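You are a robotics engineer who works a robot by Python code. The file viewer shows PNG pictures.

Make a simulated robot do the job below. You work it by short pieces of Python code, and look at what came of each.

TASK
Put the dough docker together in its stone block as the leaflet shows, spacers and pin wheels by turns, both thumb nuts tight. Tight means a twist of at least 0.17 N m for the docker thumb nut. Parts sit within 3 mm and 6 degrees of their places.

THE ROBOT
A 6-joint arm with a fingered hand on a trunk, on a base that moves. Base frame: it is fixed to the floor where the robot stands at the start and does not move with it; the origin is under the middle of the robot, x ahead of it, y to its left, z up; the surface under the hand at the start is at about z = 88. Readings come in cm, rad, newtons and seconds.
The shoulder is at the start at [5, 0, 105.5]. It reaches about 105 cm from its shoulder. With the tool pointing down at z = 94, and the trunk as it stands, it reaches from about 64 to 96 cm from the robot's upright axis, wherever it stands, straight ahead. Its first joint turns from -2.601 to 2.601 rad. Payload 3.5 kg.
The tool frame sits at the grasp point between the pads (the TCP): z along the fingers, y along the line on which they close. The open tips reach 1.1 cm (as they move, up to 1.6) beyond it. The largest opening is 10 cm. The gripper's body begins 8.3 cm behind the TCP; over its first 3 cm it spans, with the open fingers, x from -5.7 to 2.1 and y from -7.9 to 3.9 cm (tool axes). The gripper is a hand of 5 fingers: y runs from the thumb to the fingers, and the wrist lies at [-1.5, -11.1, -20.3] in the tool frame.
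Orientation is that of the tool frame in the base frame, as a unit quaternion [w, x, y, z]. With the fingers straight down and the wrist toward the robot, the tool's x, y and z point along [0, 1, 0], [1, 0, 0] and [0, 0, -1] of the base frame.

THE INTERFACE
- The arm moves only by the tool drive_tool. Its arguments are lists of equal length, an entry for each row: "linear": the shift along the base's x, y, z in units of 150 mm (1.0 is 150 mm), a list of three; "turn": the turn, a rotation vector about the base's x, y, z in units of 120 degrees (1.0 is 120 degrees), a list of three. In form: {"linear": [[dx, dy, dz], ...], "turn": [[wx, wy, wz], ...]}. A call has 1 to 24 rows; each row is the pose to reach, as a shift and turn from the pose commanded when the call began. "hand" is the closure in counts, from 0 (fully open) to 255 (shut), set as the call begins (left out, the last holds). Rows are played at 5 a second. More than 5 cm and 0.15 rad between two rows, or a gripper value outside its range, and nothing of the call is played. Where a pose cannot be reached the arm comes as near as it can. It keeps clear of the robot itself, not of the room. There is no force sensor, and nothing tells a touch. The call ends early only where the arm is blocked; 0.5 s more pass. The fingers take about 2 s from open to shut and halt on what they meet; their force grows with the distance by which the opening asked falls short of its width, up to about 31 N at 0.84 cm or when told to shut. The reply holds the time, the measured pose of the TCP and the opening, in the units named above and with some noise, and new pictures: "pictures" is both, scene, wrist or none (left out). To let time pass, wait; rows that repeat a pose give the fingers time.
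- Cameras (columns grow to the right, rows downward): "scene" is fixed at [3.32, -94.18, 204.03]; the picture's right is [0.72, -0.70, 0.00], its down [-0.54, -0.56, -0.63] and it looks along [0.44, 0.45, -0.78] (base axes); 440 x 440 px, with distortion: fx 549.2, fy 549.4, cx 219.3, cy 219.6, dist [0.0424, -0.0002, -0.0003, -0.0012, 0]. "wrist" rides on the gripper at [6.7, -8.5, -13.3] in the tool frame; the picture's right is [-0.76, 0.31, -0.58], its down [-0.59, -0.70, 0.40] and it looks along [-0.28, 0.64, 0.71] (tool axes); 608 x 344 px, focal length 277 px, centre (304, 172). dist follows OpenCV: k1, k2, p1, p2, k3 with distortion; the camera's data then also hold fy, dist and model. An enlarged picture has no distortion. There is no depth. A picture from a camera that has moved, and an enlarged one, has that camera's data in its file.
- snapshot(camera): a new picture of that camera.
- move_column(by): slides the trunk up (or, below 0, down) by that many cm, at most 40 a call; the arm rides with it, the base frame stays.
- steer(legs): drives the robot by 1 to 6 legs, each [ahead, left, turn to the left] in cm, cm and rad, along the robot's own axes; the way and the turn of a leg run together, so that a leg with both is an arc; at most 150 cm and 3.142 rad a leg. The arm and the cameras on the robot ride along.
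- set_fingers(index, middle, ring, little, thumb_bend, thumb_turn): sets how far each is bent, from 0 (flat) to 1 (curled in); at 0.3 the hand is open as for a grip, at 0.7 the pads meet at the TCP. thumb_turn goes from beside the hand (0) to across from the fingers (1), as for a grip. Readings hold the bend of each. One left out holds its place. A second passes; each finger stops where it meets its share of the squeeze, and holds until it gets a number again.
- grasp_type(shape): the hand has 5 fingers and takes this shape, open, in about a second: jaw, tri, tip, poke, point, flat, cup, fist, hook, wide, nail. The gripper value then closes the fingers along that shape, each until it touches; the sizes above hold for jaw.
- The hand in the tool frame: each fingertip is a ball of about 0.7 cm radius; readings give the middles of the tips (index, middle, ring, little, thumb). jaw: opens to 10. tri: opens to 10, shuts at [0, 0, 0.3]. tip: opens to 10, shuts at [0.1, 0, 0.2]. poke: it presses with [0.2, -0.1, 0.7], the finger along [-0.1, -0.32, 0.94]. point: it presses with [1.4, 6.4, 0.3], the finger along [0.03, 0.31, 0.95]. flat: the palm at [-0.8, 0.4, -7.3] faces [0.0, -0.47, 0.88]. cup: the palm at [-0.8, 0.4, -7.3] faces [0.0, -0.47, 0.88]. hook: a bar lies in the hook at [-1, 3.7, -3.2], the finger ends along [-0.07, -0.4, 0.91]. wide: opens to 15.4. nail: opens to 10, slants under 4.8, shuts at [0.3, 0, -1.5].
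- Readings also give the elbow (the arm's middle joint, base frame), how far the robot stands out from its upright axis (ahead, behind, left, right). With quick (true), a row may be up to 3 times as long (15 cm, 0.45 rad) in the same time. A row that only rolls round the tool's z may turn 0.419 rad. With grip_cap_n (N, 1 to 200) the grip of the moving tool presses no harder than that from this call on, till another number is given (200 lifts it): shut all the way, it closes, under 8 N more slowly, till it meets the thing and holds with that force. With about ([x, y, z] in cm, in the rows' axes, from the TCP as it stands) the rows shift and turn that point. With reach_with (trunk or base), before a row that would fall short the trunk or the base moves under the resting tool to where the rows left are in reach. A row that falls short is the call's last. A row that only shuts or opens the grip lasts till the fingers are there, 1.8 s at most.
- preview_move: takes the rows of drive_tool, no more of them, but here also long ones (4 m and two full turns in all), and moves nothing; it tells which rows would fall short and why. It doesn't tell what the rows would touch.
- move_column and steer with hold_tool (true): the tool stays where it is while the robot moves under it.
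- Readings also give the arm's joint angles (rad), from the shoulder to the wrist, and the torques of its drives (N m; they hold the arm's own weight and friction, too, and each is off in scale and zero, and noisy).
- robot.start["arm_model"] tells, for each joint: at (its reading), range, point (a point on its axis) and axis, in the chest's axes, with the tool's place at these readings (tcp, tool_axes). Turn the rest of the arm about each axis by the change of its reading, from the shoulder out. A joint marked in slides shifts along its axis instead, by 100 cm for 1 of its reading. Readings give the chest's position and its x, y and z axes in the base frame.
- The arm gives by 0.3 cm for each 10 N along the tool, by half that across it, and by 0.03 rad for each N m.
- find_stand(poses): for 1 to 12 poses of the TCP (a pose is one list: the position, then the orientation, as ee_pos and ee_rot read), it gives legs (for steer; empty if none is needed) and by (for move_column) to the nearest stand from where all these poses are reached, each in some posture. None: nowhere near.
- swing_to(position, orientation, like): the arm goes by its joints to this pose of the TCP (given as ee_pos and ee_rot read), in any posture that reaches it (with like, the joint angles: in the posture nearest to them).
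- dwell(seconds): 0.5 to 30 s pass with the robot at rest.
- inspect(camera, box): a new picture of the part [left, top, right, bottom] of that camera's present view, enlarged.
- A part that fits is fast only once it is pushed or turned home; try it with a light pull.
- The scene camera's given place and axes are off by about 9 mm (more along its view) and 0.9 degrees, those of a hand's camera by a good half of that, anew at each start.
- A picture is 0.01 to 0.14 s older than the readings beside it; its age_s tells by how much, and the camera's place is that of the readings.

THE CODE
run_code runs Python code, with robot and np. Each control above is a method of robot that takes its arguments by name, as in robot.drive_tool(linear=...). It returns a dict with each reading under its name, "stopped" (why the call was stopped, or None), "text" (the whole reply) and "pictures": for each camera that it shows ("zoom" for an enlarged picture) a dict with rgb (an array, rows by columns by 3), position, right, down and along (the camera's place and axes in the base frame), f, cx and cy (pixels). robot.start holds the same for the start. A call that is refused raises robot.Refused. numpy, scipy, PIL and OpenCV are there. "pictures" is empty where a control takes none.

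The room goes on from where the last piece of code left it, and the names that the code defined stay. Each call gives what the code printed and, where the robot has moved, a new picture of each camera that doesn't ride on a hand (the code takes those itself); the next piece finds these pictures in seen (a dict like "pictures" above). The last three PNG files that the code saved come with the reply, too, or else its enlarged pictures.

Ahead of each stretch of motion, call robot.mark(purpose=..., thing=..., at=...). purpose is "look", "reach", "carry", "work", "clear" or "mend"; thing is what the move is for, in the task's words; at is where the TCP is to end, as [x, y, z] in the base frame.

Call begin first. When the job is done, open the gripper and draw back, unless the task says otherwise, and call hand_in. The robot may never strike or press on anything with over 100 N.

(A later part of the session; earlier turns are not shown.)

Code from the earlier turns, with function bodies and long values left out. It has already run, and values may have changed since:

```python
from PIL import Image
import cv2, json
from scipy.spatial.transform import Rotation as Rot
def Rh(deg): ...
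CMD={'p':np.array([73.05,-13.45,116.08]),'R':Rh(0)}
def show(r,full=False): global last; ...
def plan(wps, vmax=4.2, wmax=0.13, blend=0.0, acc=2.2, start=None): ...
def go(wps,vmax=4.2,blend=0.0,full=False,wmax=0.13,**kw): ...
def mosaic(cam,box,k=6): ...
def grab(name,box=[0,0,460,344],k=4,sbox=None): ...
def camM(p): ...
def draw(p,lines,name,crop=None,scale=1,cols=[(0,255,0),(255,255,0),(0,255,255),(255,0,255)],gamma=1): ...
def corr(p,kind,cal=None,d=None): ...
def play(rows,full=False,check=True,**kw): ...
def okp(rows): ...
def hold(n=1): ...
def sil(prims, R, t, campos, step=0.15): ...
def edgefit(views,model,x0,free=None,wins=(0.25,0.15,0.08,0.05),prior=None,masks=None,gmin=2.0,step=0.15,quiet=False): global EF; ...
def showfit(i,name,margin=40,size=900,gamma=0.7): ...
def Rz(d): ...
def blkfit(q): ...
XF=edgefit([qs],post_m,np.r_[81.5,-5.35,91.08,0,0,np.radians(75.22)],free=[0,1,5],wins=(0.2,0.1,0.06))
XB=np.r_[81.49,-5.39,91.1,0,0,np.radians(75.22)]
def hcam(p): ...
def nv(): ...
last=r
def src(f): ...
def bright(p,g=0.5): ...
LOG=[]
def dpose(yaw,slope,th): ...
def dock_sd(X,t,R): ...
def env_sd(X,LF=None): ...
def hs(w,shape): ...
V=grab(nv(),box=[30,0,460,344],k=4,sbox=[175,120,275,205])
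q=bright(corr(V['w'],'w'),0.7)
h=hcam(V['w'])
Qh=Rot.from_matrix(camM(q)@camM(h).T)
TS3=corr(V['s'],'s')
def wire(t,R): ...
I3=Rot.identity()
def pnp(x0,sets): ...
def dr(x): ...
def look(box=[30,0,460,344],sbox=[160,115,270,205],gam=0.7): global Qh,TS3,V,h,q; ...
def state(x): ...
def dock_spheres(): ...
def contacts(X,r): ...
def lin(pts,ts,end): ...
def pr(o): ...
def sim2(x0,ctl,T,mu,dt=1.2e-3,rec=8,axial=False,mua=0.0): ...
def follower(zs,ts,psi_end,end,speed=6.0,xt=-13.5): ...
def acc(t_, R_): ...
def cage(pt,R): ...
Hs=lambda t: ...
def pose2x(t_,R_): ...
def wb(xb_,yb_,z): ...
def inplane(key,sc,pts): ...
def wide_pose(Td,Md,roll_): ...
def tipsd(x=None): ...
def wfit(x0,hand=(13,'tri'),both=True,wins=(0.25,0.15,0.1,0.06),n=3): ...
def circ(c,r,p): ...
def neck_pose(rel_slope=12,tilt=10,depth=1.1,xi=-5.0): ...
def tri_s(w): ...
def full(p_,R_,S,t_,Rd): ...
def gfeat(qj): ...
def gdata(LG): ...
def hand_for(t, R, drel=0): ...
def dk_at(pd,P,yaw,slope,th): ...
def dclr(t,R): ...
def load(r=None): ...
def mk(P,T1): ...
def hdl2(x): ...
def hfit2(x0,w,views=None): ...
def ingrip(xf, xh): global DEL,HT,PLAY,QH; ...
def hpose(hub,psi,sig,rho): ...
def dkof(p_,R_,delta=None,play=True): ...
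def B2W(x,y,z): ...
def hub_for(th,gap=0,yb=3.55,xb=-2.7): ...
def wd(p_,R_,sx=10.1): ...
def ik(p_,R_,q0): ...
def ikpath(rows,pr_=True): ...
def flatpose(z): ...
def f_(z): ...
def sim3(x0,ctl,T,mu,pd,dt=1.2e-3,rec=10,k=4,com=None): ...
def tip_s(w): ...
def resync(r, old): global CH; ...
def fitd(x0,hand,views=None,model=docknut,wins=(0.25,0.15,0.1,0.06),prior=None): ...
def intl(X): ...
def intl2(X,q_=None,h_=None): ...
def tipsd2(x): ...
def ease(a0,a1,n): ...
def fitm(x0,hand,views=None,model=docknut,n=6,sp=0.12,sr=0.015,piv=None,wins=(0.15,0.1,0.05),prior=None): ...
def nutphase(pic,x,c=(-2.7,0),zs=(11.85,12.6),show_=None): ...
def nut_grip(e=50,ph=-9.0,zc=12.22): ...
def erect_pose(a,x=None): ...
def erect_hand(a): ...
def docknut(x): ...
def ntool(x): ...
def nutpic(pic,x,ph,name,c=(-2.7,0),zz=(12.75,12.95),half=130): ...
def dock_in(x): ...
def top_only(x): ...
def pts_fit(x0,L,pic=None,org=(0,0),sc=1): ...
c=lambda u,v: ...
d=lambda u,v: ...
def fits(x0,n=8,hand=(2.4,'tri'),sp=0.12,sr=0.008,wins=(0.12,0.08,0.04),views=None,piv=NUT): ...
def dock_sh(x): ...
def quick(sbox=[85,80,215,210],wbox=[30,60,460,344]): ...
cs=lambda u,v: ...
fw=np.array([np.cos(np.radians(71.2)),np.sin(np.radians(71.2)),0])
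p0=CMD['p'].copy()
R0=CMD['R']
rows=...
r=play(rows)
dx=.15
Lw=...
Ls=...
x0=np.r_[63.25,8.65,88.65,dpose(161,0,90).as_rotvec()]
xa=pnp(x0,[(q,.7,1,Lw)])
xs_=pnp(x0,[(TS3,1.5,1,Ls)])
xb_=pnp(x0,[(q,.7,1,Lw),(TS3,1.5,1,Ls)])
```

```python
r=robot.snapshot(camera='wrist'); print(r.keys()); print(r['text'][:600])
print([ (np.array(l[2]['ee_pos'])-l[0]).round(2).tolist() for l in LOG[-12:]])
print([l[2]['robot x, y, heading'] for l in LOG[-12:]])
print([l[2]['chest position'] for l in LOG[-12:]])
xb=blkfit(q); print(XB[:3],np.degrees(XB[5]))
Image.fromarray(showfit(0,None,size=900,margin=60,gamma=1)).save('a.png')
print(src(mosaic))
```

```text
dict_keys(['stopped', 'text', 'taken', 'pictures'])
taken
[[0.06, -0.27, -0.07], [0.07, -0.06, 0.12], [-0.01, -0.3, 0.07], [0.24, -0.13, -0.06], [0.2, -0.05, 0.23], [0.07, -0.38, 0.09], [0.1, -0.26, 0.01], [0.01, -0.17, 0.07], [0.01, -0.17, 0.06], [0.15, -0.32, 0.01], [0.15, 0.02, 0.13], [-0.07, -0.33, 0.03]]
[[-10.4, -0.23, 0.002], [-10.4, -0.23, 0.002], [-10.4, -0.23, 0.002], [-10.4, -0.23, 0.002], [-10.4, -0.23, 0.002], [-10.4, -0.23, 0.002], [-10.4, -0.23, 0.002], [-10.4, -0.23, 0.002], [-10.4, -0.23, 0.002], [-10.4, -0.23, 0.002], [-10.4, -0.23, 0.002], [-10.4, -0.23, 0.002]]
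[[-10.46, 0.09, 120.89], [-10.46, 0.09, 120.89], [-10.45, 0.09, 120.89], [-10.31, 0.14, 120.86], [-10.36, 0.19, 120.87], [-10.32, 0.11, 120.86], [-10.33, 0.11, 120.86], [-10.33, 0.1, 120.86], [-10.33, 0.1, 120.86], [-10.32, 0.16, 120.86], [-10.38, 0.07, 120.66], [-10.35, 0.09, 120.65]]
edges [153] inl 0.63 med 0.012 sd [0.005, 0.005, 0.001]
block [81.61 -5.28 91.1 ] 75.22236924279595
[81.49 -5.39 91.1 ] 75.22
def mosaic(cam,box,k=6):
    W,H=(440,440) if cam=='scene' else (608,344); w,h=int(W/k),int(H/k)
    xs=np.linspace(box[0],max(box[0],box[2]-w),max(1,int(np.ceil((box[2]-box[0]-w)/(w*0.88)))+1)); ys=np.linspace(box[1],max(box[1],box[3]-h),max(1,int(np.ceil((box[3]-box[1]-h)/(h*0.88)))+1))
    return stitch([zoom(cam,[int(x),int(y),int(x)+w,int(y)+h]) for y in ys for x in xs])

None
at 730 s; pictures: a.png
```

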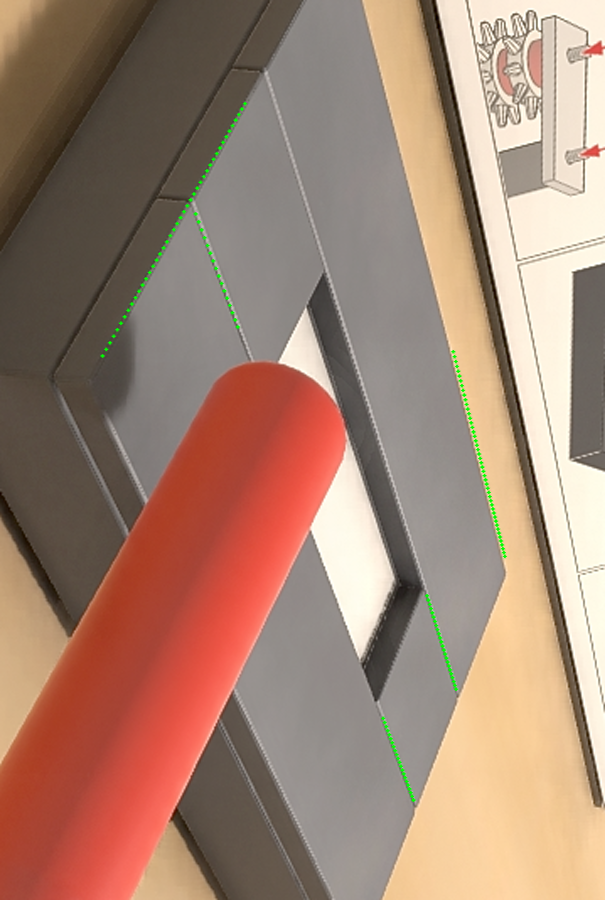

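```python
CMD['p']=CMD['p']+[0.05,-0.2,0.03]
XDK=np.array([63.3,8.55,88.68]); RDK=dpose(161.3,0,90)
D2W=lambda P: XDK+RDK.apply(P)
pg=D2W([-1.05,0,10.85]); Rg=Rh(71.3)
rows=plan([(CMD['p']+[0,0,1.5],None),(pg+[0,0,5.0],Rg)],vmax=3.5,wmax=0.12,blend=0.8)
print(len(rows),okp(rows)); print(ikpath(rows).round(2))
for p_,R_ in rows: print(p_.round(1),min(full(p_,R_,tip_s(2.3),XDK,RDK).items(),key=lambda kv:kv[1]),wd(p_,R_,-5.4))
print(full(pg+[0,0,5],Rg,tri_s(10),XDK,RDK)); print(full(pg,Rg,tri_s(5),XDK,RDK))
pf=XF[:3]+Rz(75.2).apply([-1.05,0,10.85]); rr=plan([(pg+[0,0,4],Rg),(pf+[0,0,1.5],Rh(-14.8)),(pf,None)],start=(pg,Rg)); 
qq=np.array(ikpath(rows+[(pg,Rg)]+rr)); print(qq[len(rows):].round(2)); print(robot.start['arm_model'].get('range') if isinstance(robot.start['arm_model'],dict) else '')
```

```text
18 (True, 'every row is in reach\nfingertips at the last pose, as now bent (base frame): [[64.7, 9.7, 104.2], [64.7, 6.8, 107.7], [65.9, 5.8, 108.7], [66.9, 5.7, 109.4], [63.6, 6.6, 104.2]]')
[[-0.39  1.54  0.    0.26 -1.02 -1.6   0.55]
 [-0.38  1.56  0.    0.24 -0.96 -1.52  0.48]
 [-0.36  1.57  0.    0.22 -0.9  -1.44  0.4 ]
 [-0.35  1.58  0.    0.21 -0.82 -1.36  0.32]
 [-0.33  1.6   0.    0.19 -0.74 -1.29  0.22]
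 [-0.3   1.61  0.    0.18 -0.65 -1.23  0.11]
 [-0.27  1.62  0.    0.17 -0.54 -1.18 -0.01]
 [-0.24  1.63  0.    0.16 -0.42 -1.13 -0.14]
 [-0.21  1.64  0.    0.15 -0.3  -1.11 -0.28]
 [-0.18  1.65  0.    0.15 -0.17 -1.1  -0.42]
 [-0.14  1.65  0.    0.15 -0.03 -1.1  -0.57]
 [-0.11  1.65  0.    0.15  0.09 -1.12 -0.71]
 [-0.08  1.65  0.    0.15  0.22 -1.16 -0.84]
 [-0.04  1.65  0.    0.16  0.33 -1.21 -0.97]
 [-0.02  1.65  0.    0.17  0.43 -1.27 -1.08]
 [ 0.01  1.64  0.    0.18  0.52 -1.34 -1.18]
 [ 0.03  1.63  0.    0.19  0.59 -1.41 -1.27]
 [ 0.04  1.63  0.    0.2   0.62 -1.45 -1.31]]
[ 66.9  10.3 104.4] ('nut', 2.66) (73.9, 92)
[ 66.8  10.2 104.5] ('nut', 2.66) (72.1, 87)
[ 66.6  10.  104.5] ('nut', 2.57) (70.3, 83)
[ 66.4   9.9 104.5] ('nut', 2.48) (68.6, 78)
[ 66.3   9.8 104.5] ('nut', 2.41) (67.1, 74)
[ 66.1   9.7 104.5] ('nut', 2.33) (65.8, 71)
[ 66.    9.5 104.5] ('nut', 2.27) (64.7, 67)
[ 65.8   9.4 104.5] ('nut', 2.22) (63.8, 65)
[ 65.6   9.3 104.5] ('nut', 2.17) (63.1, 64)
[ 65.5   9.2 104.5] ('nut', 2.15) (62.8, 63)
[ 65.3   9.  104.5] ('nut', 2.13) (62.7, 63)
[ 65.2   8.9 104.5] ('nut', 2.14) (62.8, 65)
[ 65.    8.8 104.5] ('nut', 2.16) (63.3, 67)
[ 64.8   8.6 104.5] ('nut', 2.21) (63.9, 70)
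[ 64.7   8.5 104.5] ('nut', 2.27) (64.8, 73)
[ 64.5   8.4 104.5] ('nut', 2.35) (65.9, 77)
[ 64.4   8.3 104.5] ('nut', 2.44) (67.1, 81)
[ 64.3   8.2 104.5] ('nut', 2.48) (67.7, 83)
{'table': 15.38, 'block': 18.63, 'leaf': 35.57, 'base': 15.28, 'top': 5.13, 'slv': 6.07, 'hub': 8.67, 'whl': 6.38, 'hdl': 10.91, 'nut': 4.57, 'stud': 6.06}
{'table': 10.38, 'block': 15.1, 'leaf': 33.12, 'base': 9.87, 'top': 0.84, 'slv': 1.35, 'hub': 3.09, 'whl': 1.22, 'hdl': 6.18, 'nut': 0.9, 'stud': 3.33}
[[ 0.04  1.55  0.    0.2   0.63 -1.39 -1.35]
 [ 0.04  1.58  0.    0.2   0.63 -1.41 -1.34]
 [ 0.05  1.61  0.    0.2   0.62 -1.41 -1.29]
 [ 0.06  1.61  0.    0.2   0.59 -1.35 -1.19]
 [ 0.07  1.61  0.    0.2   0.56 -1.29 -1.09]
 [ 0.07  1.61  0.    0.2   0.53 -1.23 -0.99]
 [ 0.08  1.61  0.    0.21  0.48 -1.17 -0.88]
 [ 0.08  1.61  0.    0.21  0.43 -1.12 -0.76]
 [ 0.08  1.61  0.    0.22  0.36 -1.07 -0.63]
 [ 0.08  1.61  0.    0.22  0.29 -1.03 -0.5 ]
 [ 0.08  1.61  0.    0.23  0.21 -1.   -0.35]
 [ 0.08  1.61  0.    0.24  0.12 -0.97 -0.2 ]
 [ 0.07  1.61  0.    0.25  0.03 -0.96 -0.05]
 [ 0.07  1.61  0.    0.27 -0.06 -0.97  0.1 ]
 [ 0.07  1.61  0.    0.28 -0.14 -0.97  0.23]
 [ 0.07  1.59  0.    0.28 -0.14 -0.96  0.24]]
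[[-2.56563, 2.56563], [0.66323, 2.40855], [0.0, 0.0], [0.0, 0.33161], [-2.86234, 2.86234], [-2.00713, 2.00713], [-3.00197, 3.00197]]
at 730 s; pictures: scene
```

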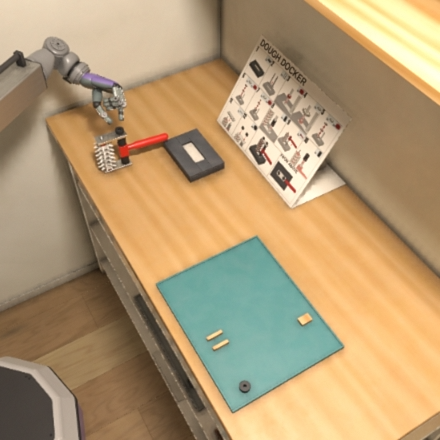

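```python
robot.mark(purpose='mend',thing='dough docker (regrip by its top plate)',at=pg.round(1).tolist())
r=play(rows)
r=robot.grasp_type(shape='tri'); show(r)
r=go([(pg+[0,0,1.6],None)],vmax=2.0,hand=115)
look(box=[60,40,460,344],sbox=[90,90,230,230])
```

```text
t 734.0 pos [64.25, 8.1, 104.62] err [-0.04 -0.11  0.09] rot(deg) [-0.17 -1.02 -0.41] w 2.28 stopped None
t 734.9 pos [64.24, 8.09, 104.6] err [-0.05 -0.12  0.07] rot(deg) [-0.15 -0.9  -0.41] w 9.68 stopped None
t 736.0 pos [64.32, 8.06, 101.06] err [ 0.03 -0.15 -0.07] rot(deg) [-0.15 -0.9  -0.41] w 6.11 stopped None
[[0.91, 3.55, 0.37], [-0.93, 3.49, 0.46], [-2.29, -1.71, -4.24], [-3.37, -1.59, -4.87], [-0.08, -3.87, 0.3]]
at 736 s; pictures: scene, a.png, b.png
```

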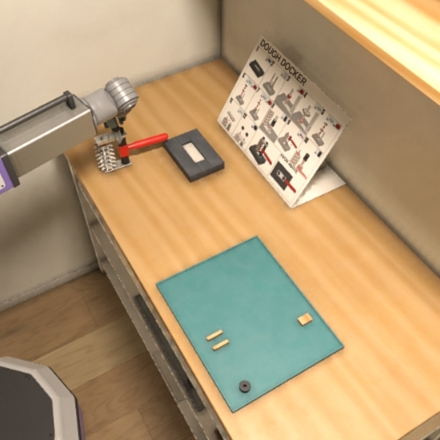

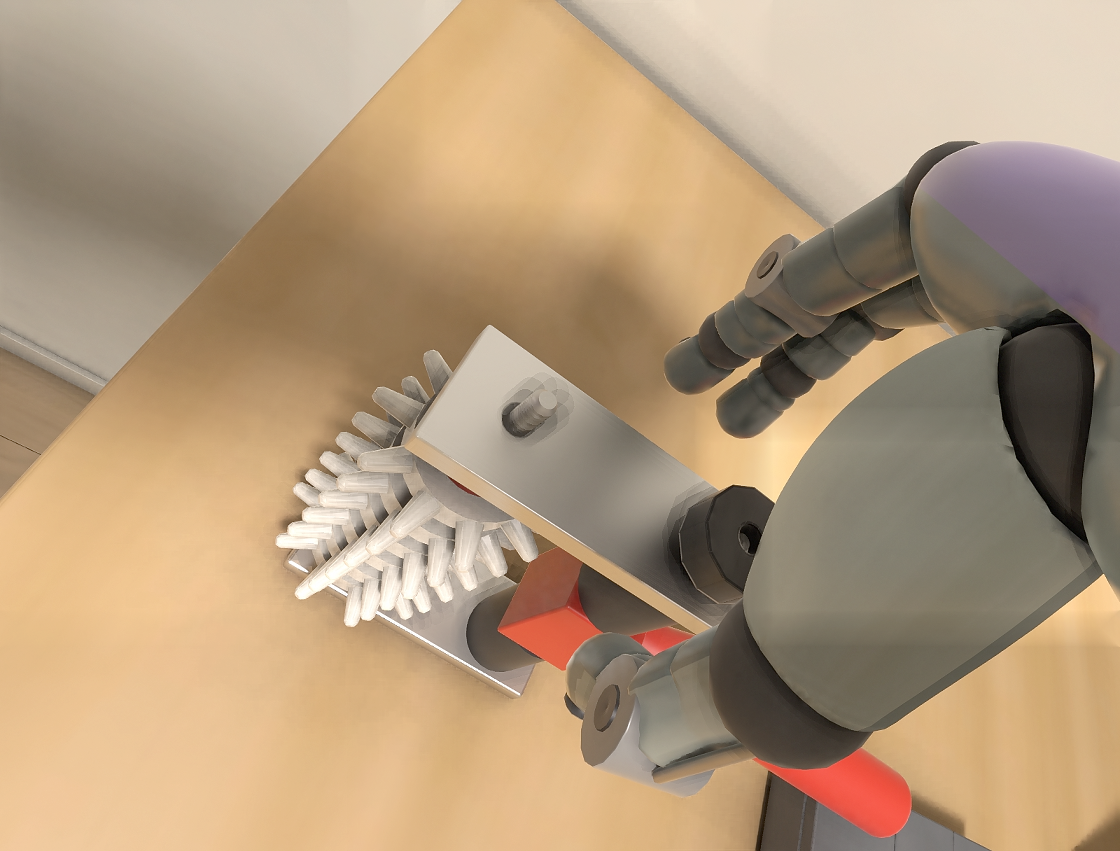

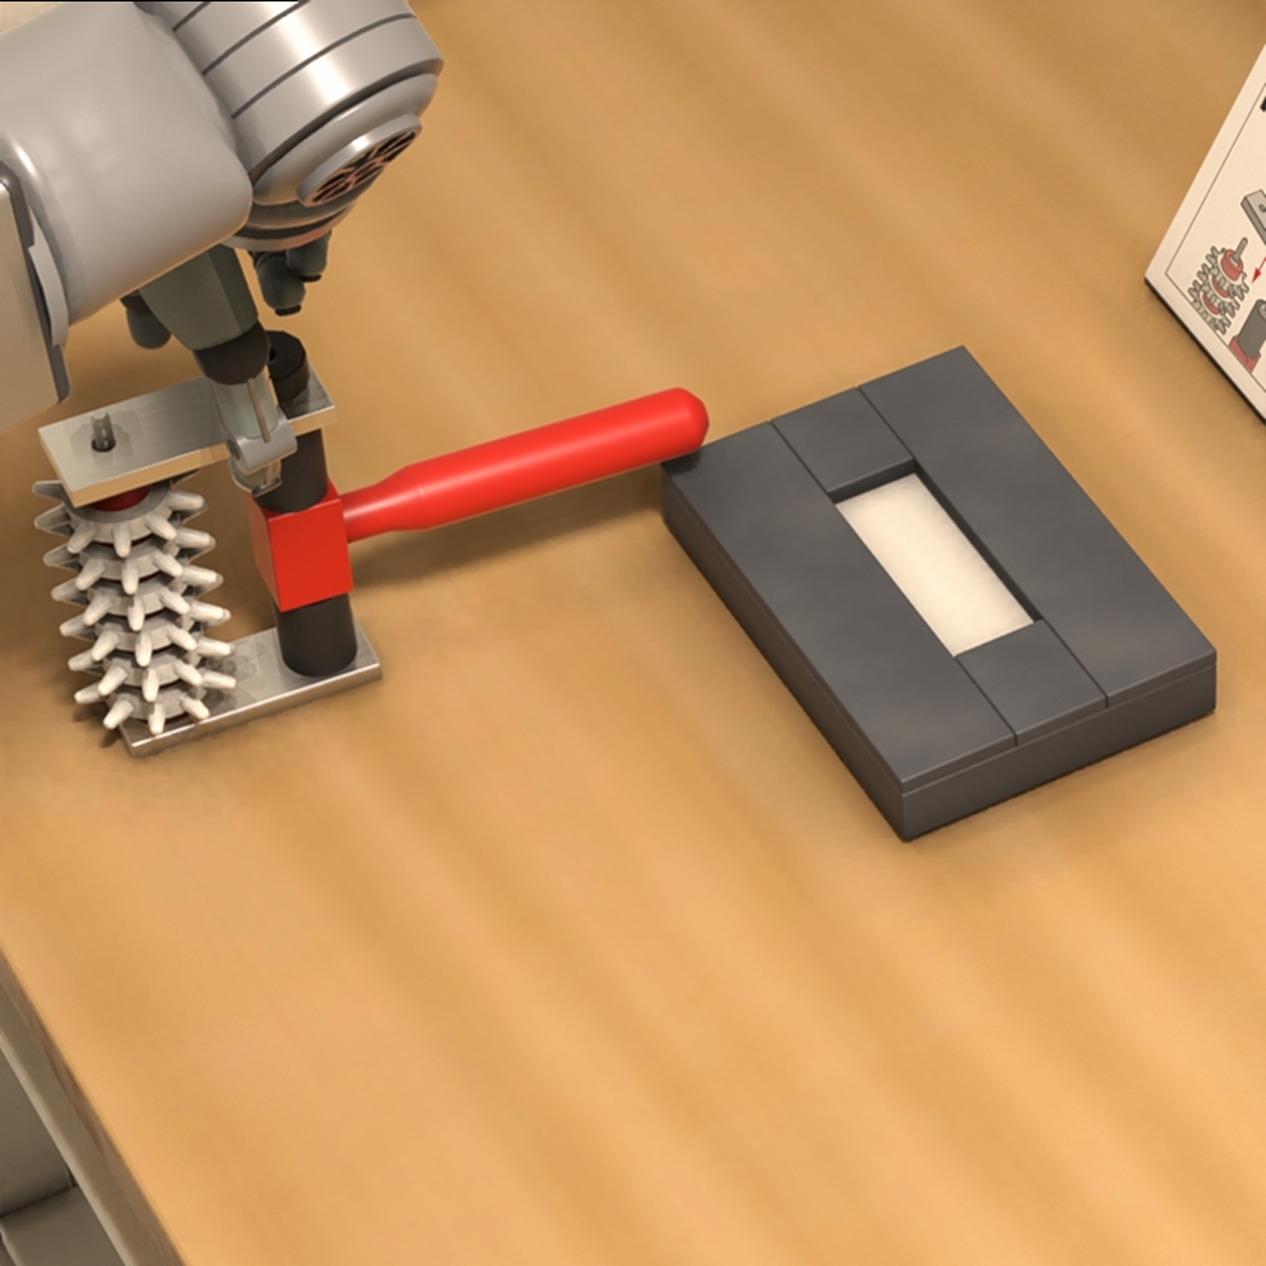

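```python
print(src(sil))
Lw=[((4.3+dx,-1.6,11.3),(489,324)),((4.3+dx,1.6,11.3),(415,434)),((4.3+dx,1.6,10.7),(405,446)),((-4.3,1.6,0),(520,693)),((-4.3,1.6,-.6),(513,698)),((4.3,1.6,0),(288,560)),((2.7,0,12.46),(547,398))]
xw=pnp(np.r_[XDK,RDK.as_rotvec()],[(q,.7,1,Lw)]); dr(xw)
xh=pnp(np.r_[0,1.05,-12.4,0,0,np.pi/2],[(h,.7,1,Lw)]); dr(xh)
Image.fromarray(cv2.resize(q['rgb'][430:1030,360:1130],None,fx=1.8,fy=1.8,interpolation=cv2.INTER_CUBIC)).save('a.png')
```

```text
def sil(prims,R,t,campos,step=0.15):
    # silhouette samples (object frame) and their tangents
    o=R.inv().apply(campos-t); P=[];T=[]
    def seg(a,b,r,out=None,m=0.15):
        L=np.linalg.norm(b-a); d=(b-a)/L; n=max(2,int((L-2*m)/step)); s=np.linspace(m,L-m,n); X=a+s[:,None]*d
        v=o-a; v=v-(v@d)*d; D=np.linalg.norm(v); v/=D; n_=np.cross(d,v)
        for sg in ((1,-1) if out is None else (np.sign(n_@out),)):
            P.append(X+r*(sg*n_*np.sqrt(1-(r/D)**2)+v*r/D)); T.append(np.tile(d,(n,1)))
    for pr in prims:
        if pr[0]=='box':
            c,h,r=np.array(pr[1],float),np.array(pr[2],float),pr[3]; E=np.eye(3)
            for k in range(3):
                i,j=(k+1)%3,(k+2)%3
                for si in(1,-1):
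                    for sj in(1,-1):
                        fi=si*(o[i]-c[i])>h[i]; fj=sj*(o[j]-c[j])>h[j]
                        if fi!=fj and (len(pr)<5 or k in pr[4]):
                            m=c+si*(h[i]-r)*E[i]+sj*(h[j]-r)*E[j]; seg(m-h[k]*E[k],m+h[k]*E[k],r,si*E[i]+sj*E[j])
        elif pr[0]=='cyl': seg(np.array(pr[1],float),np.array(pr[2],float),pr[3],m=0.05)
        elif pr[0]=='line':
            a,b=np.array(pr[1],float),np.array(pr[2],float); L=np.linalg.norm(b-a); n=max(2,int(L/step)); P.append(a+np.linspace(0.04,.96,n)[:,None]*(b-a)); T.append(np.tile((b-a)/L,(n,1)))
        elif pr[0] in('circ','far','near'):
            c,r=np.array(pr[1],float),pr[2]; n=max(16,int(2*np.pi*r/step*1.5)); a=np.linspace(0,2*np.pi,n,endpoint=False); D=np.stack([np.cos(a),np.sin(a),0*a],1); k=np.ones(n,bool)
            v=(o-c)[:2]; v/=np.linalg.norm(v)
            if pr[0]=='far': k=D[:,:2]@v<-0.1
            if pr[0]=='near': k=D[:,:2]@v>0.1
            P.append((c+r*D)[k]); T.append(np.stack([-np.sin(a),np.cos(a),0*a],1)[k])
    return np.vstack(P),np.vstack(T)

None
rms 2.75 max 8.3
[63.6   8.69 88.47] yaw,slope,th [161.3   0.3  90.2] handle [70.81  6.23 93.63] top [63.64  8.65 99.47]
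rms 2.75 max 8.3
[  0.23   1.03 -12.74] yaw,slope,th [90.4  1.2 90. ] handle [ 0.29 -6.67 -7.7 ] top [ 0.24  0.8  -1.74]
at 736 s; pictures: a.png
```

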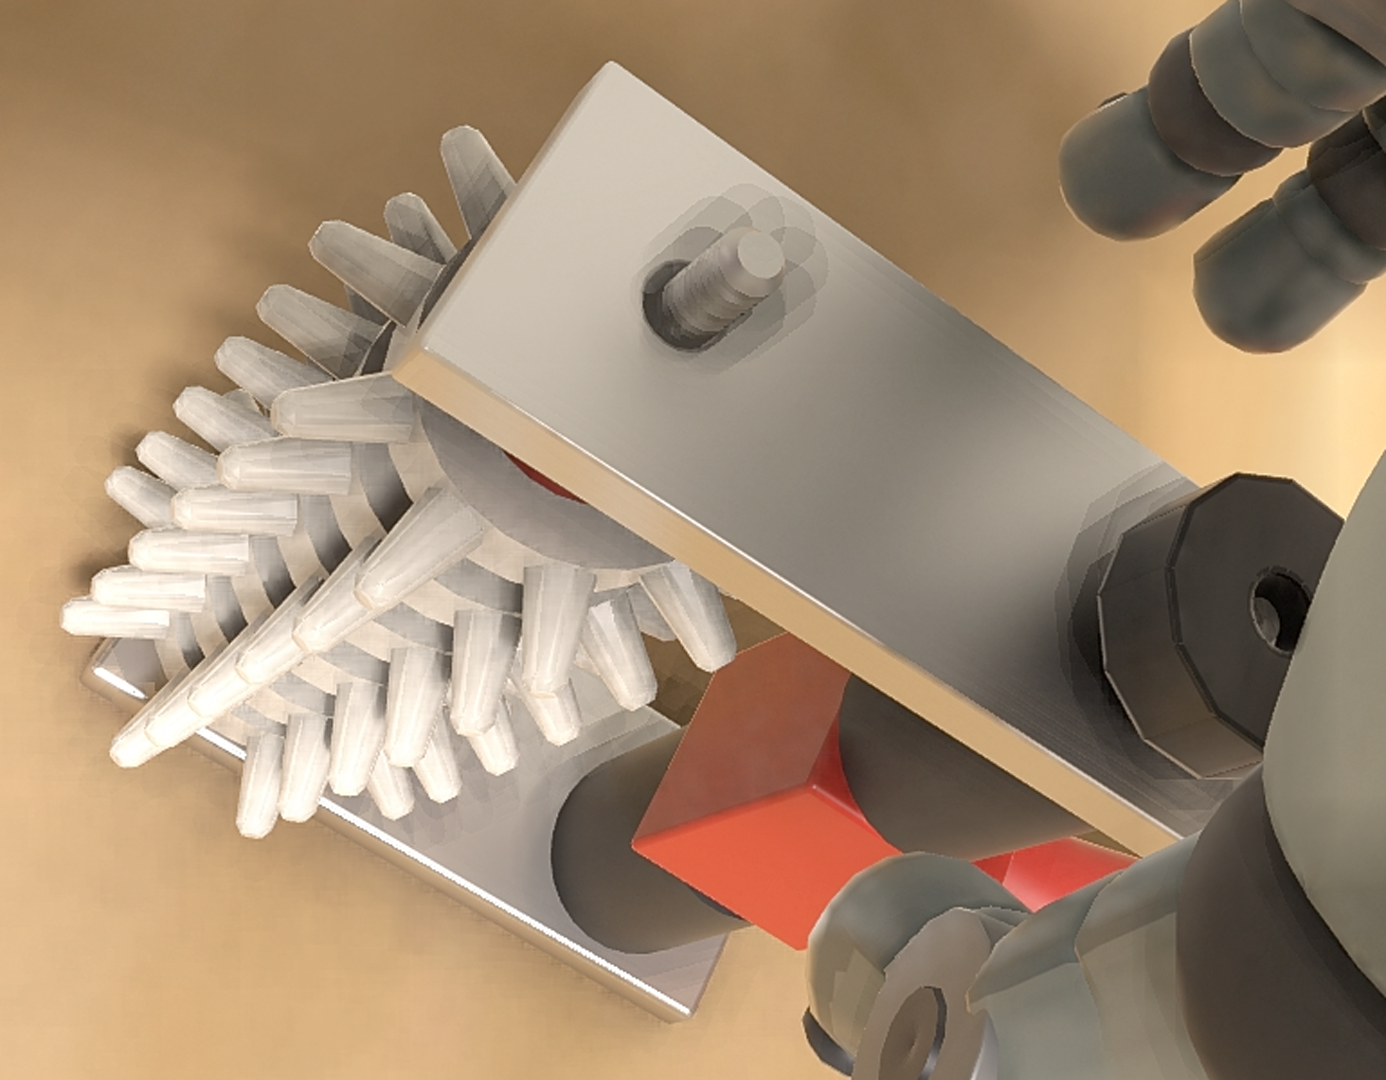

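```python
def dock_up(x):
    dx,dy,da=x[6:9]; c,s=np.cos(da),np.sin(da); T=lambda X,Y,Z:[dx+c*X-s*Y,dy+s*X+c*Y,Z]
    return [('line',T(4.288,-1.5,11.288),T(4.288,1.5,11.288)),('line',T(4.2,-1.588,11.288),T(-2.0,-1.588,11.288)),('line',T(4.2,1.588,10.712),T(-4.0,1.588,10.712)),('line',T(3.9,1.588,11.288),T(-3.9,1.588,11.288)),
      ('line',[4.2,1.588,-.588],[-4.2,1.588,-.588]),('line',[-4.288,1.5,-.012],[-4.288,.2,-.012]),('line',[4.288,1.5,-.012],[4.288,.8,-.012]),('line',[.1,-1.588,-.012],[-1.2,-1.588,-.012]),('circ',[-2.7,0,12.72],.36),('cyl',[2.7,0,11.6],[2.7,0,12.25],.3),('near',[-2.7,0,0.02],1.24)]
def hmask(p,x0,w):
    # visibility in the hand frame
    R=Rot.from_rotvec(x0[3:6]); c=R.inv().apply(np.array(p['position'])-x0[:3]); S=tri_s(w); C=Rh(0).apply(S[:,:3])
    def m(uv,P):
        d=c-P; L=np.linalg.norm(d,axis=1)[:,None]; d=d/L; s=np.r_[np.arange(0.5,14,0.2)]; X=(P[:,None]+d[:,None]*s[None,:,None]); o=dock_sd(X.reshape(-1,3),np.zeros(3),I3); D=np.min(list(o.values()),0).reshape(X.shape[:2]); ok=~(D<-0.03).any(1)
        Pw_=x0[:3]+R.apply(P); dw=R.apply(d)
        for ci,si in zip(C,S):
            if si[2]<-12: continue
            t=np.clip(((ci-Pw_)*dw).sum(1),0,L[:,0]); ok&=np.linalg.norm(Pw_+dw*t[:,None]-ci,axis=1)>si[3]+0.25
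        return ok
    return m
x0=np.r_[xh,.15,0,0]
xh2=edgefit([h],dock_up,x0,wins=(0.12,0.08,0.04),step=0.06,gmin=1.2,masks=[hmask(h,x0,6.1)],prior=lambda y:(y[6:]-[.1,0,0])/[.1,.05,.02]); dr(xh2); print(xh2[6:].round(3))
Image.fromarray(showfit(0,None,size=1300,margin=60,gamma=1)).save('a.png')
```

```text
edges [496] inl 0.87 med 0.004 sd [0.004, 0.006, 0.011, 0.001, 0.001, 0.001, 0.009, 0.007, 0.001]
[  0.27   1.03 -12.56] yaw,slope,th [90.1  0.9 90.3] handle [ 0.26 -6.65 -7.49] top [ 0.22  0.85 -1.56]
[0.19 0.03 0.01]
at 736 s; pictures: a.png
```

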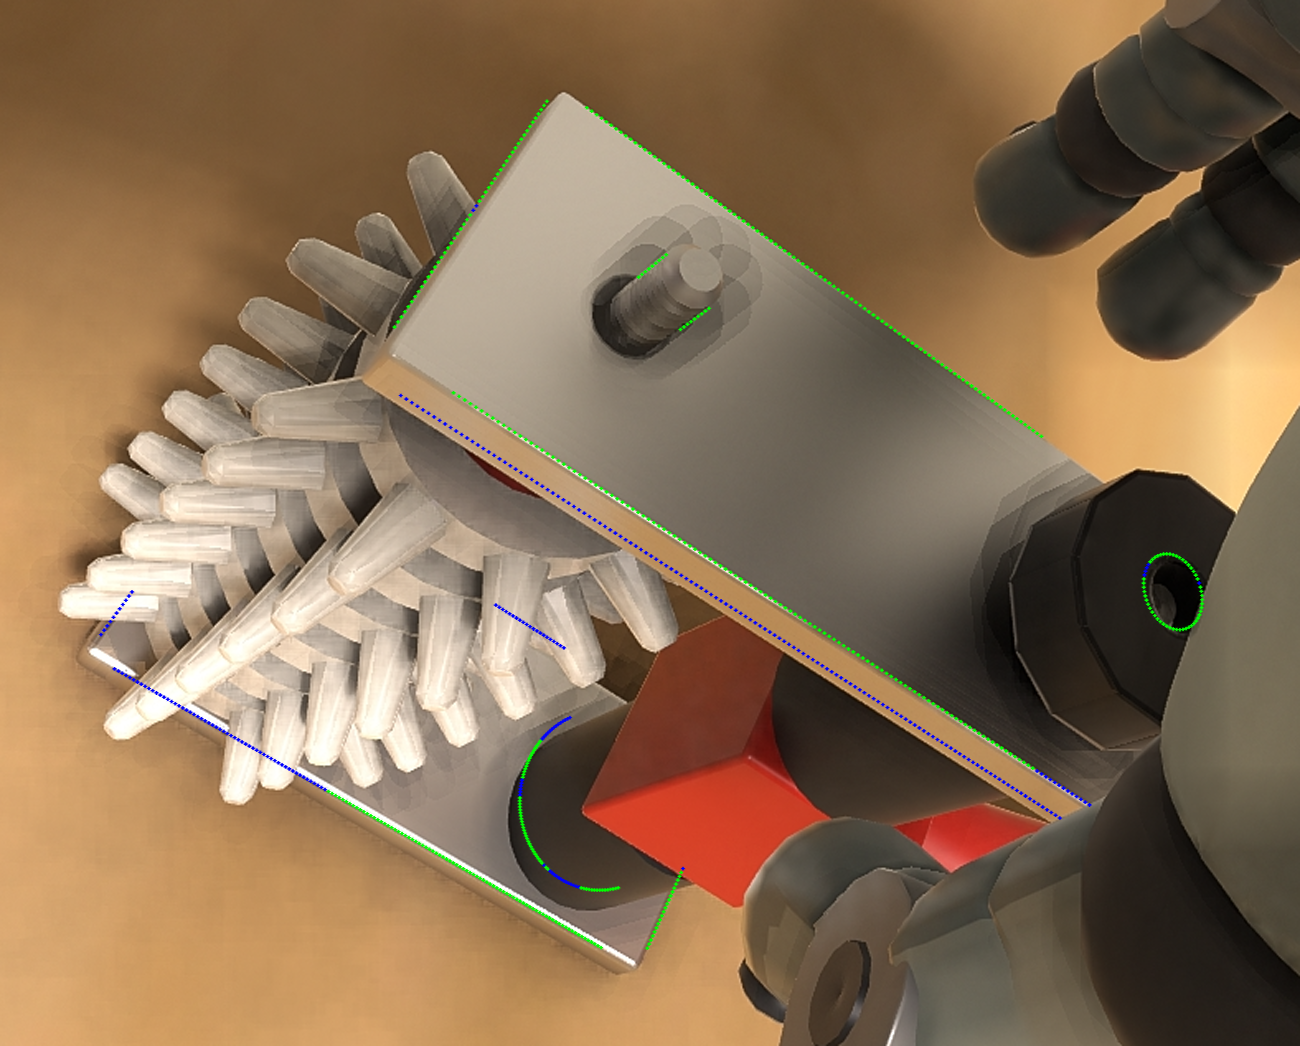

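```python
def ov(p,x,name='a.png',crop=(360,430,1130,1030),scale=1.8):
    R=Rot.from_rotvec(x[3:6]); L=[]
    for pr in dock_up(x):
        if pr[0]=='line': L.append(x[:3]+R.apply(np.array([pr[1],pr[2]],float)))
        elif pr[0] in('circ','near'):
            a=np.linspace(0,2*np.pi,40); L.append(x[:3]+R.apply(np.array(pr[1])+pr[2]*np.c_[np.cos(a),np.sin(a),0*a]))
    draw(p,L,name,crop=crop,scale=scale,cols=[(0,255,0)])
ov(h,xh2); print(h['position'],h['f'],h['cx'],h['cy'])
ov(h,np.r_[xh,.15,0,0],'b.png')
```

```text
[-8.69  6.32 13.08] 1108.9 976.0 528.0
at 736 s; pictures: a.png, b.png
```

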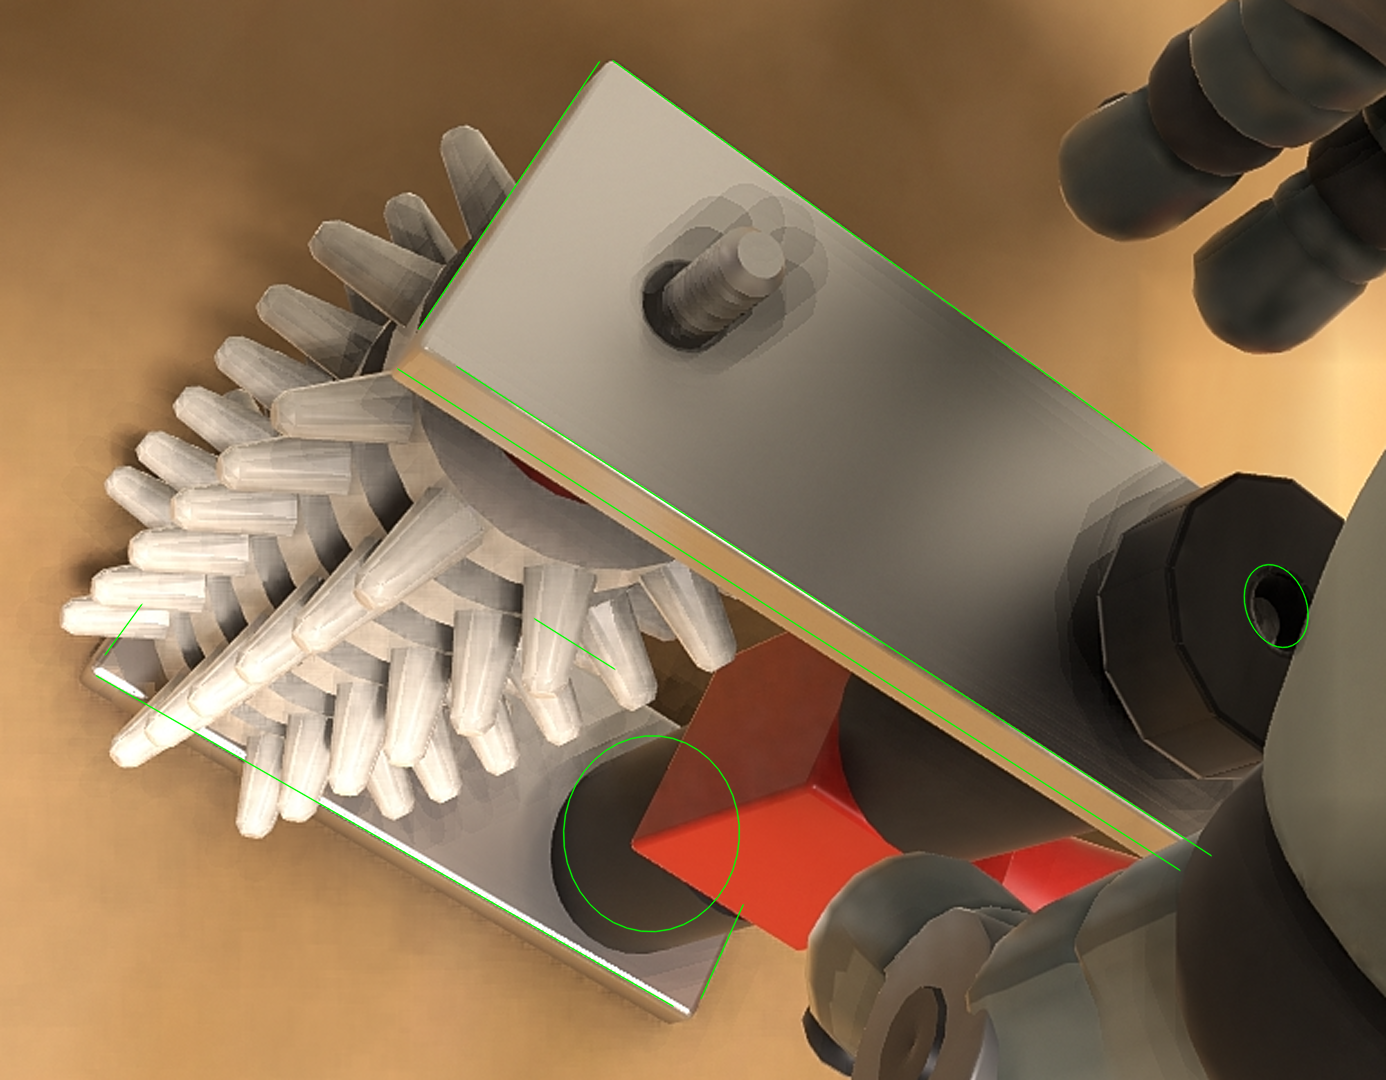

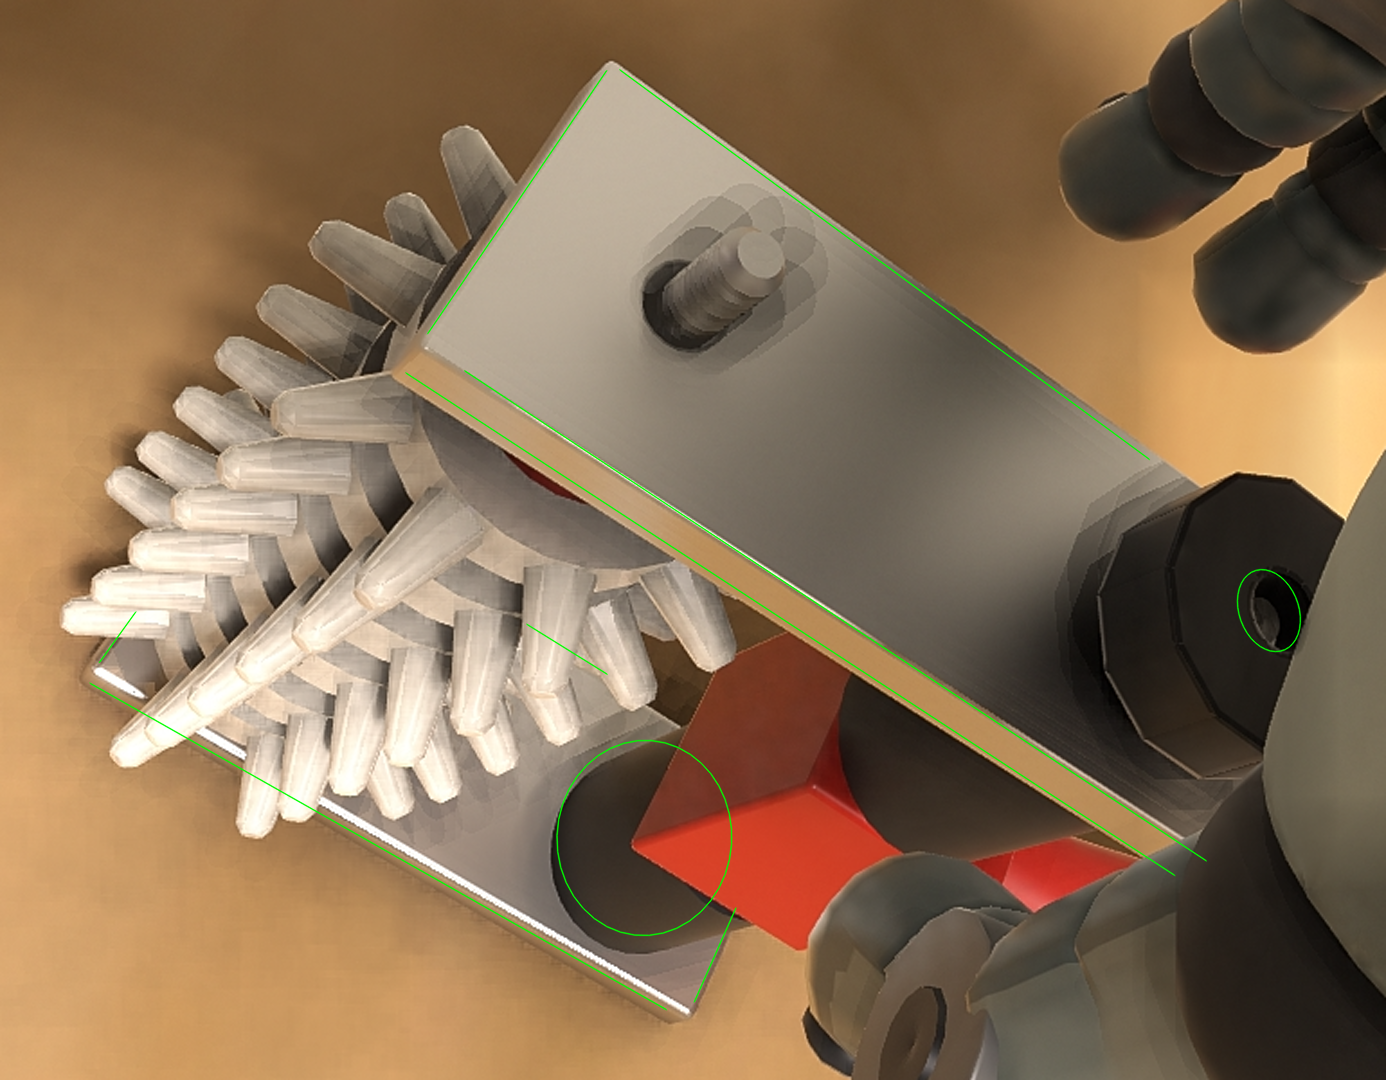

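```python
def dock_up(x):
    dx,dy,da=x[6:9]; c,s=np.cos(da),np.sin(da); T=lambda X,Y,Z:[dx+c*X-s*Y,dy+s*X+c*Y,Z]
    return [('line',T(4.3,-1.3,10.76),T(4.3,1.4,10.76)),('line',T(4.1,-1.58,11.28),T(-2.0,-1.58,11.28)),('line',T(4.1,1.59,10.73),T(-4.0,1.59,10.73)),
      ('line',[4.2,1.59,-.57],[-4.2,1.59,-.57]),('line',[-4.285,1.5,-.02],[-4.285,.4,-.02]),('line',[4.3,1.5,-.55],[4.3,1.0,-.55]),('circ',[-2.7,0,12.72],.33),('cyl',[2.7,0,11.6],[2.7,0,12.25],.3),('circ',[2.7,0,12.46],.2)]
def hmask(p,x0,w):
    R=Rot.from_rotvec(x0[3:6]); c=R.inv().apply(np.array(p['position'])-x0[:3]); S=tri_s(w); C=Rh(0).apply(S[:,:3])
    def m(uv,P):
        d=c-P; L=np.linalg.norm(d,axis=1)[:,None]; d=d/L; s=np.r_[np.arange(0.9,14,0.2)]; X=(P[:,None]+d[:,None]*s[None,:,None]); o=dock_sd(X.reshape(-1,3),np.zeros(3),I3); D=np.min(list(o.values()),0).reshape(X.shape[:2]); ok=~(D<-0.05).any(1)
        Pw_=x0[:3]+R.apply(P); dw=R.apply(d)
        for ci,si in zip(C,S):
            if si[2]<-12: continue
            t=np.clip(((ci-Pw_)*dw).sum(1),0,L[:,0]); ok&=np.linalg.norm(Pw_+dw*t[:,None]-ci,axis=1)>si[3]+0.25
        return ok
    return m
Lw=[((4.27+dx,-1.57,11.28),(611,62)),((4.27+dx,1.57,11.28),(423,347)),((4.28+dx,1.58,10.73),(392,374)),((-4.27,1.57,-.02),(691,1014)),((-4.27,1.58,-.57),(678,1021)),((4.27,1.57,-.02),(95,669)),((4.28,1.58,-.57),(81,680)),((2.7,0,12.46),(760,256)),((-2.7,0,12.72),(1281,610))]
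Lw2=[(a,((b[0]+.5)/1.8-.5+360,(b[1]+.5)/1.8-.5+430)) for a,b in Lw]
xh=pnp(xh,[(h,1,1,Lw2)]); dr(xh)
x0=np.r_[xh,.15,0,0]
xh2=edgefit([h],dock_up,x0,wins=(0.06,0.04),step=0.06,gmin=1.0,masks=[hmask(h,x0,6.1)],prior=lambda y:(y[6:]-[.1,0,0])/[.1,.05,.02]); dr(xh2); print(xh2[6:].round(3))
ov(h,xh2)
```

```text
rms 1.96 max 4.3
[  0.11   1.04 -12.47] yaw,slope,th [90.4  1.  90.1] handle [ 0.16 -6.65 -7.41] top [ 0.09  0.84 -1.47]
edges [358] inl 0.93 med 0.003 sd [0.004, 0.006, 0.012, 0.001, 0.0, 0.001, 0.006, 0.004, 0.001]
[  0.06   1.11 -12.32] yaw,slope,th [90.   1.  90.1] handle [ 0.05 -6.58 -7.25] top [ 0.04  0.92 -1.32]
[0.08 0.02 0.01]
at 736 s; pictures: a.png
```

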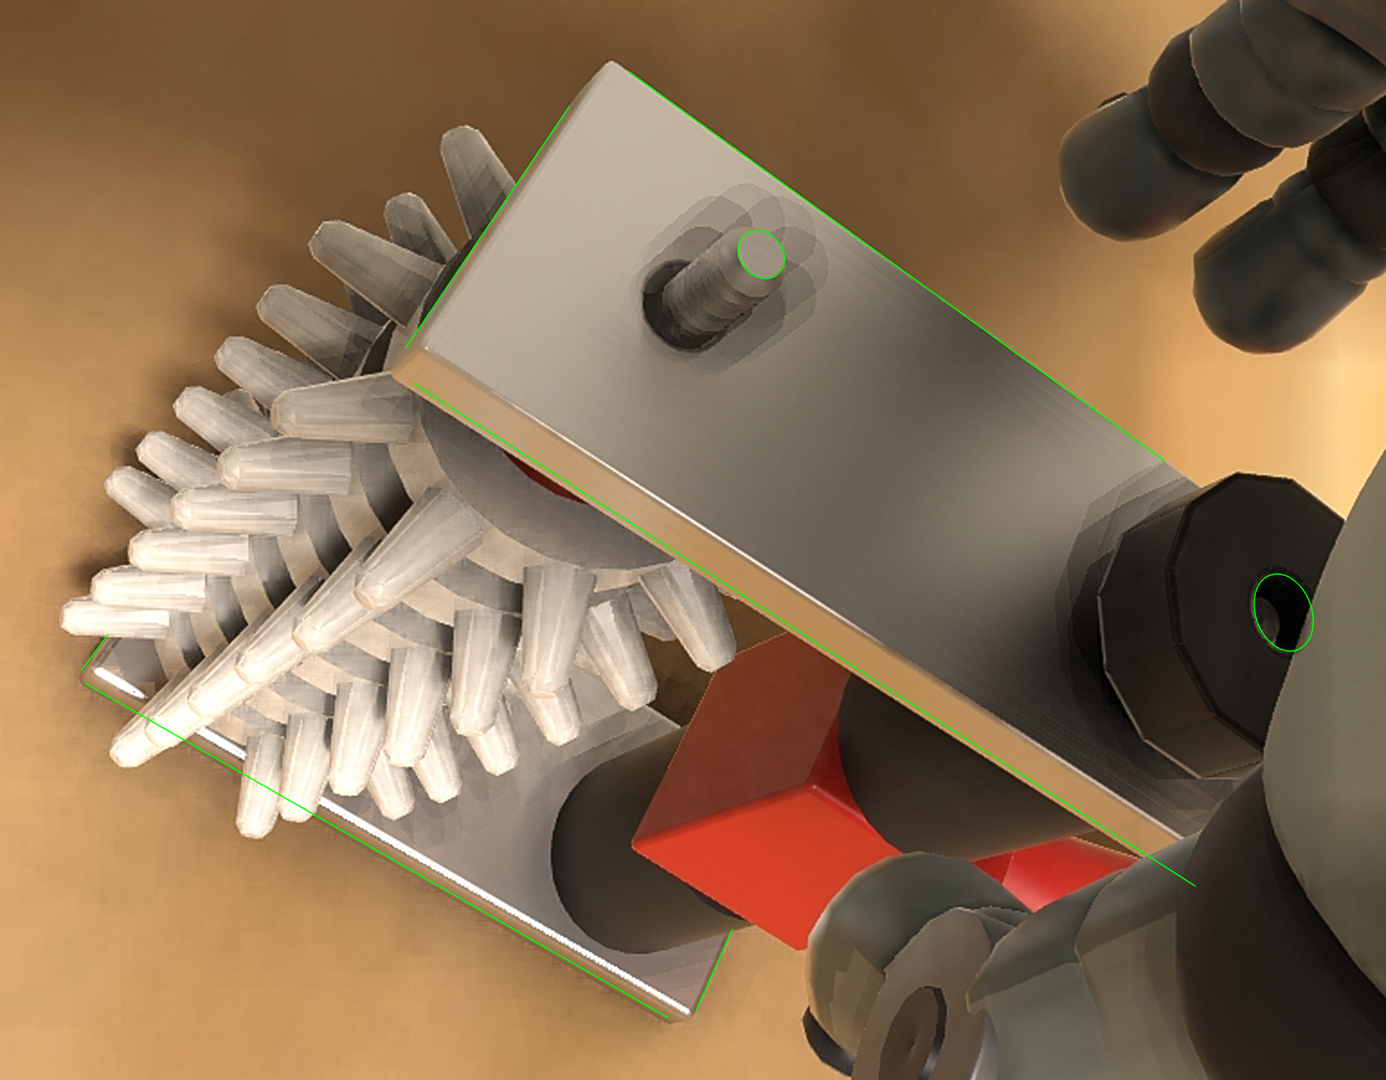

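```python
Qz=Rz(71.3); pg=CMD['p']+Qz.apply([0.05,-0.15,-1.55])
robot.mark(purpose='mend',thing='dough docker (grip under the top plate edges)',at=pg.round(1).tolist())
r=go([(pg,None)],vmax=1.0,hand=150)
r=play(hold(6),hand=185,grip_cap_n=12,check=False); print(r['fingertips'],r['joint torques'])
def hlook(w=None,x0=None,wins=(0.1,0.06,0.04),box=[120,110,420,344],sbox=None,k=5):
    global V,q,h,Qh,TS3
    V=grab(nv(),box=box,k=k,sbox=sbox); q=bright(corr(V['w'],'w'),.7); h=bright(hcam(V['w']),.7); Qh=Rot.from_matrix(camM(q)@camM(h).T)
    if sbox: TS3=corr(V['s'],'s'); draw(TS3,[],'b.png',scale=1.3)
    if x0 is None: draw(h,[],'a.png'); return
    x=edgefit([h],dock_up,x0,wins=wins,step=0.06,gmin=1.0,masks=[hmask(h,x0,last['gripper_width'])],prior=lambda y:(y[6:]-xh2[6:])/[.005,.005,.001]); dr(x); ov(h,x,crop=None,scale=1); return x
x1=xh2.copy(); x1[:3]+=[-.05,.15,1.55]
x1=hlook(x0=x1,sbox=[90,110,163,183])
```

```text
t 737.0 pos [64.48, 8.04, 99.53] err [ 0.03 -0.17 -0.05] rot(deg) [-0.15 -0.9  -0.41] w 4.27 stopped None
t 739.3 pos [64.48, 8.05, 99.55] err [ 0.03 -0.16 -0.03] rot(deg) [-0.15 -0.9  -0.41] w 2.8 stopped None
[[0.89, 2.07, 0.35], [-0.9, 2.0, 0.41], [-2.3, -1.77, -5.07], [-3.19, -1.68, -5.62], [0.01, -2.31, 0.3]] [-0.09, 16.36, -0.49, -1.74, 1.21, -0.13, -0.09]
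edges [297] inl 0.96 med 0.002 sd [0.005, 0.006, 0.014, 0.001, 0.001, 0.001, 0.006, 0.004, 0.001]
[  0.08   1.22 -11.  ] yaw,slope,th [89.9  0.9 89.2] handle [ 0.14 -6.46 -5.92] top [ 0.24  1.05 -0.  ]
at 739 s; pictures: scene, b.png, a.png
```

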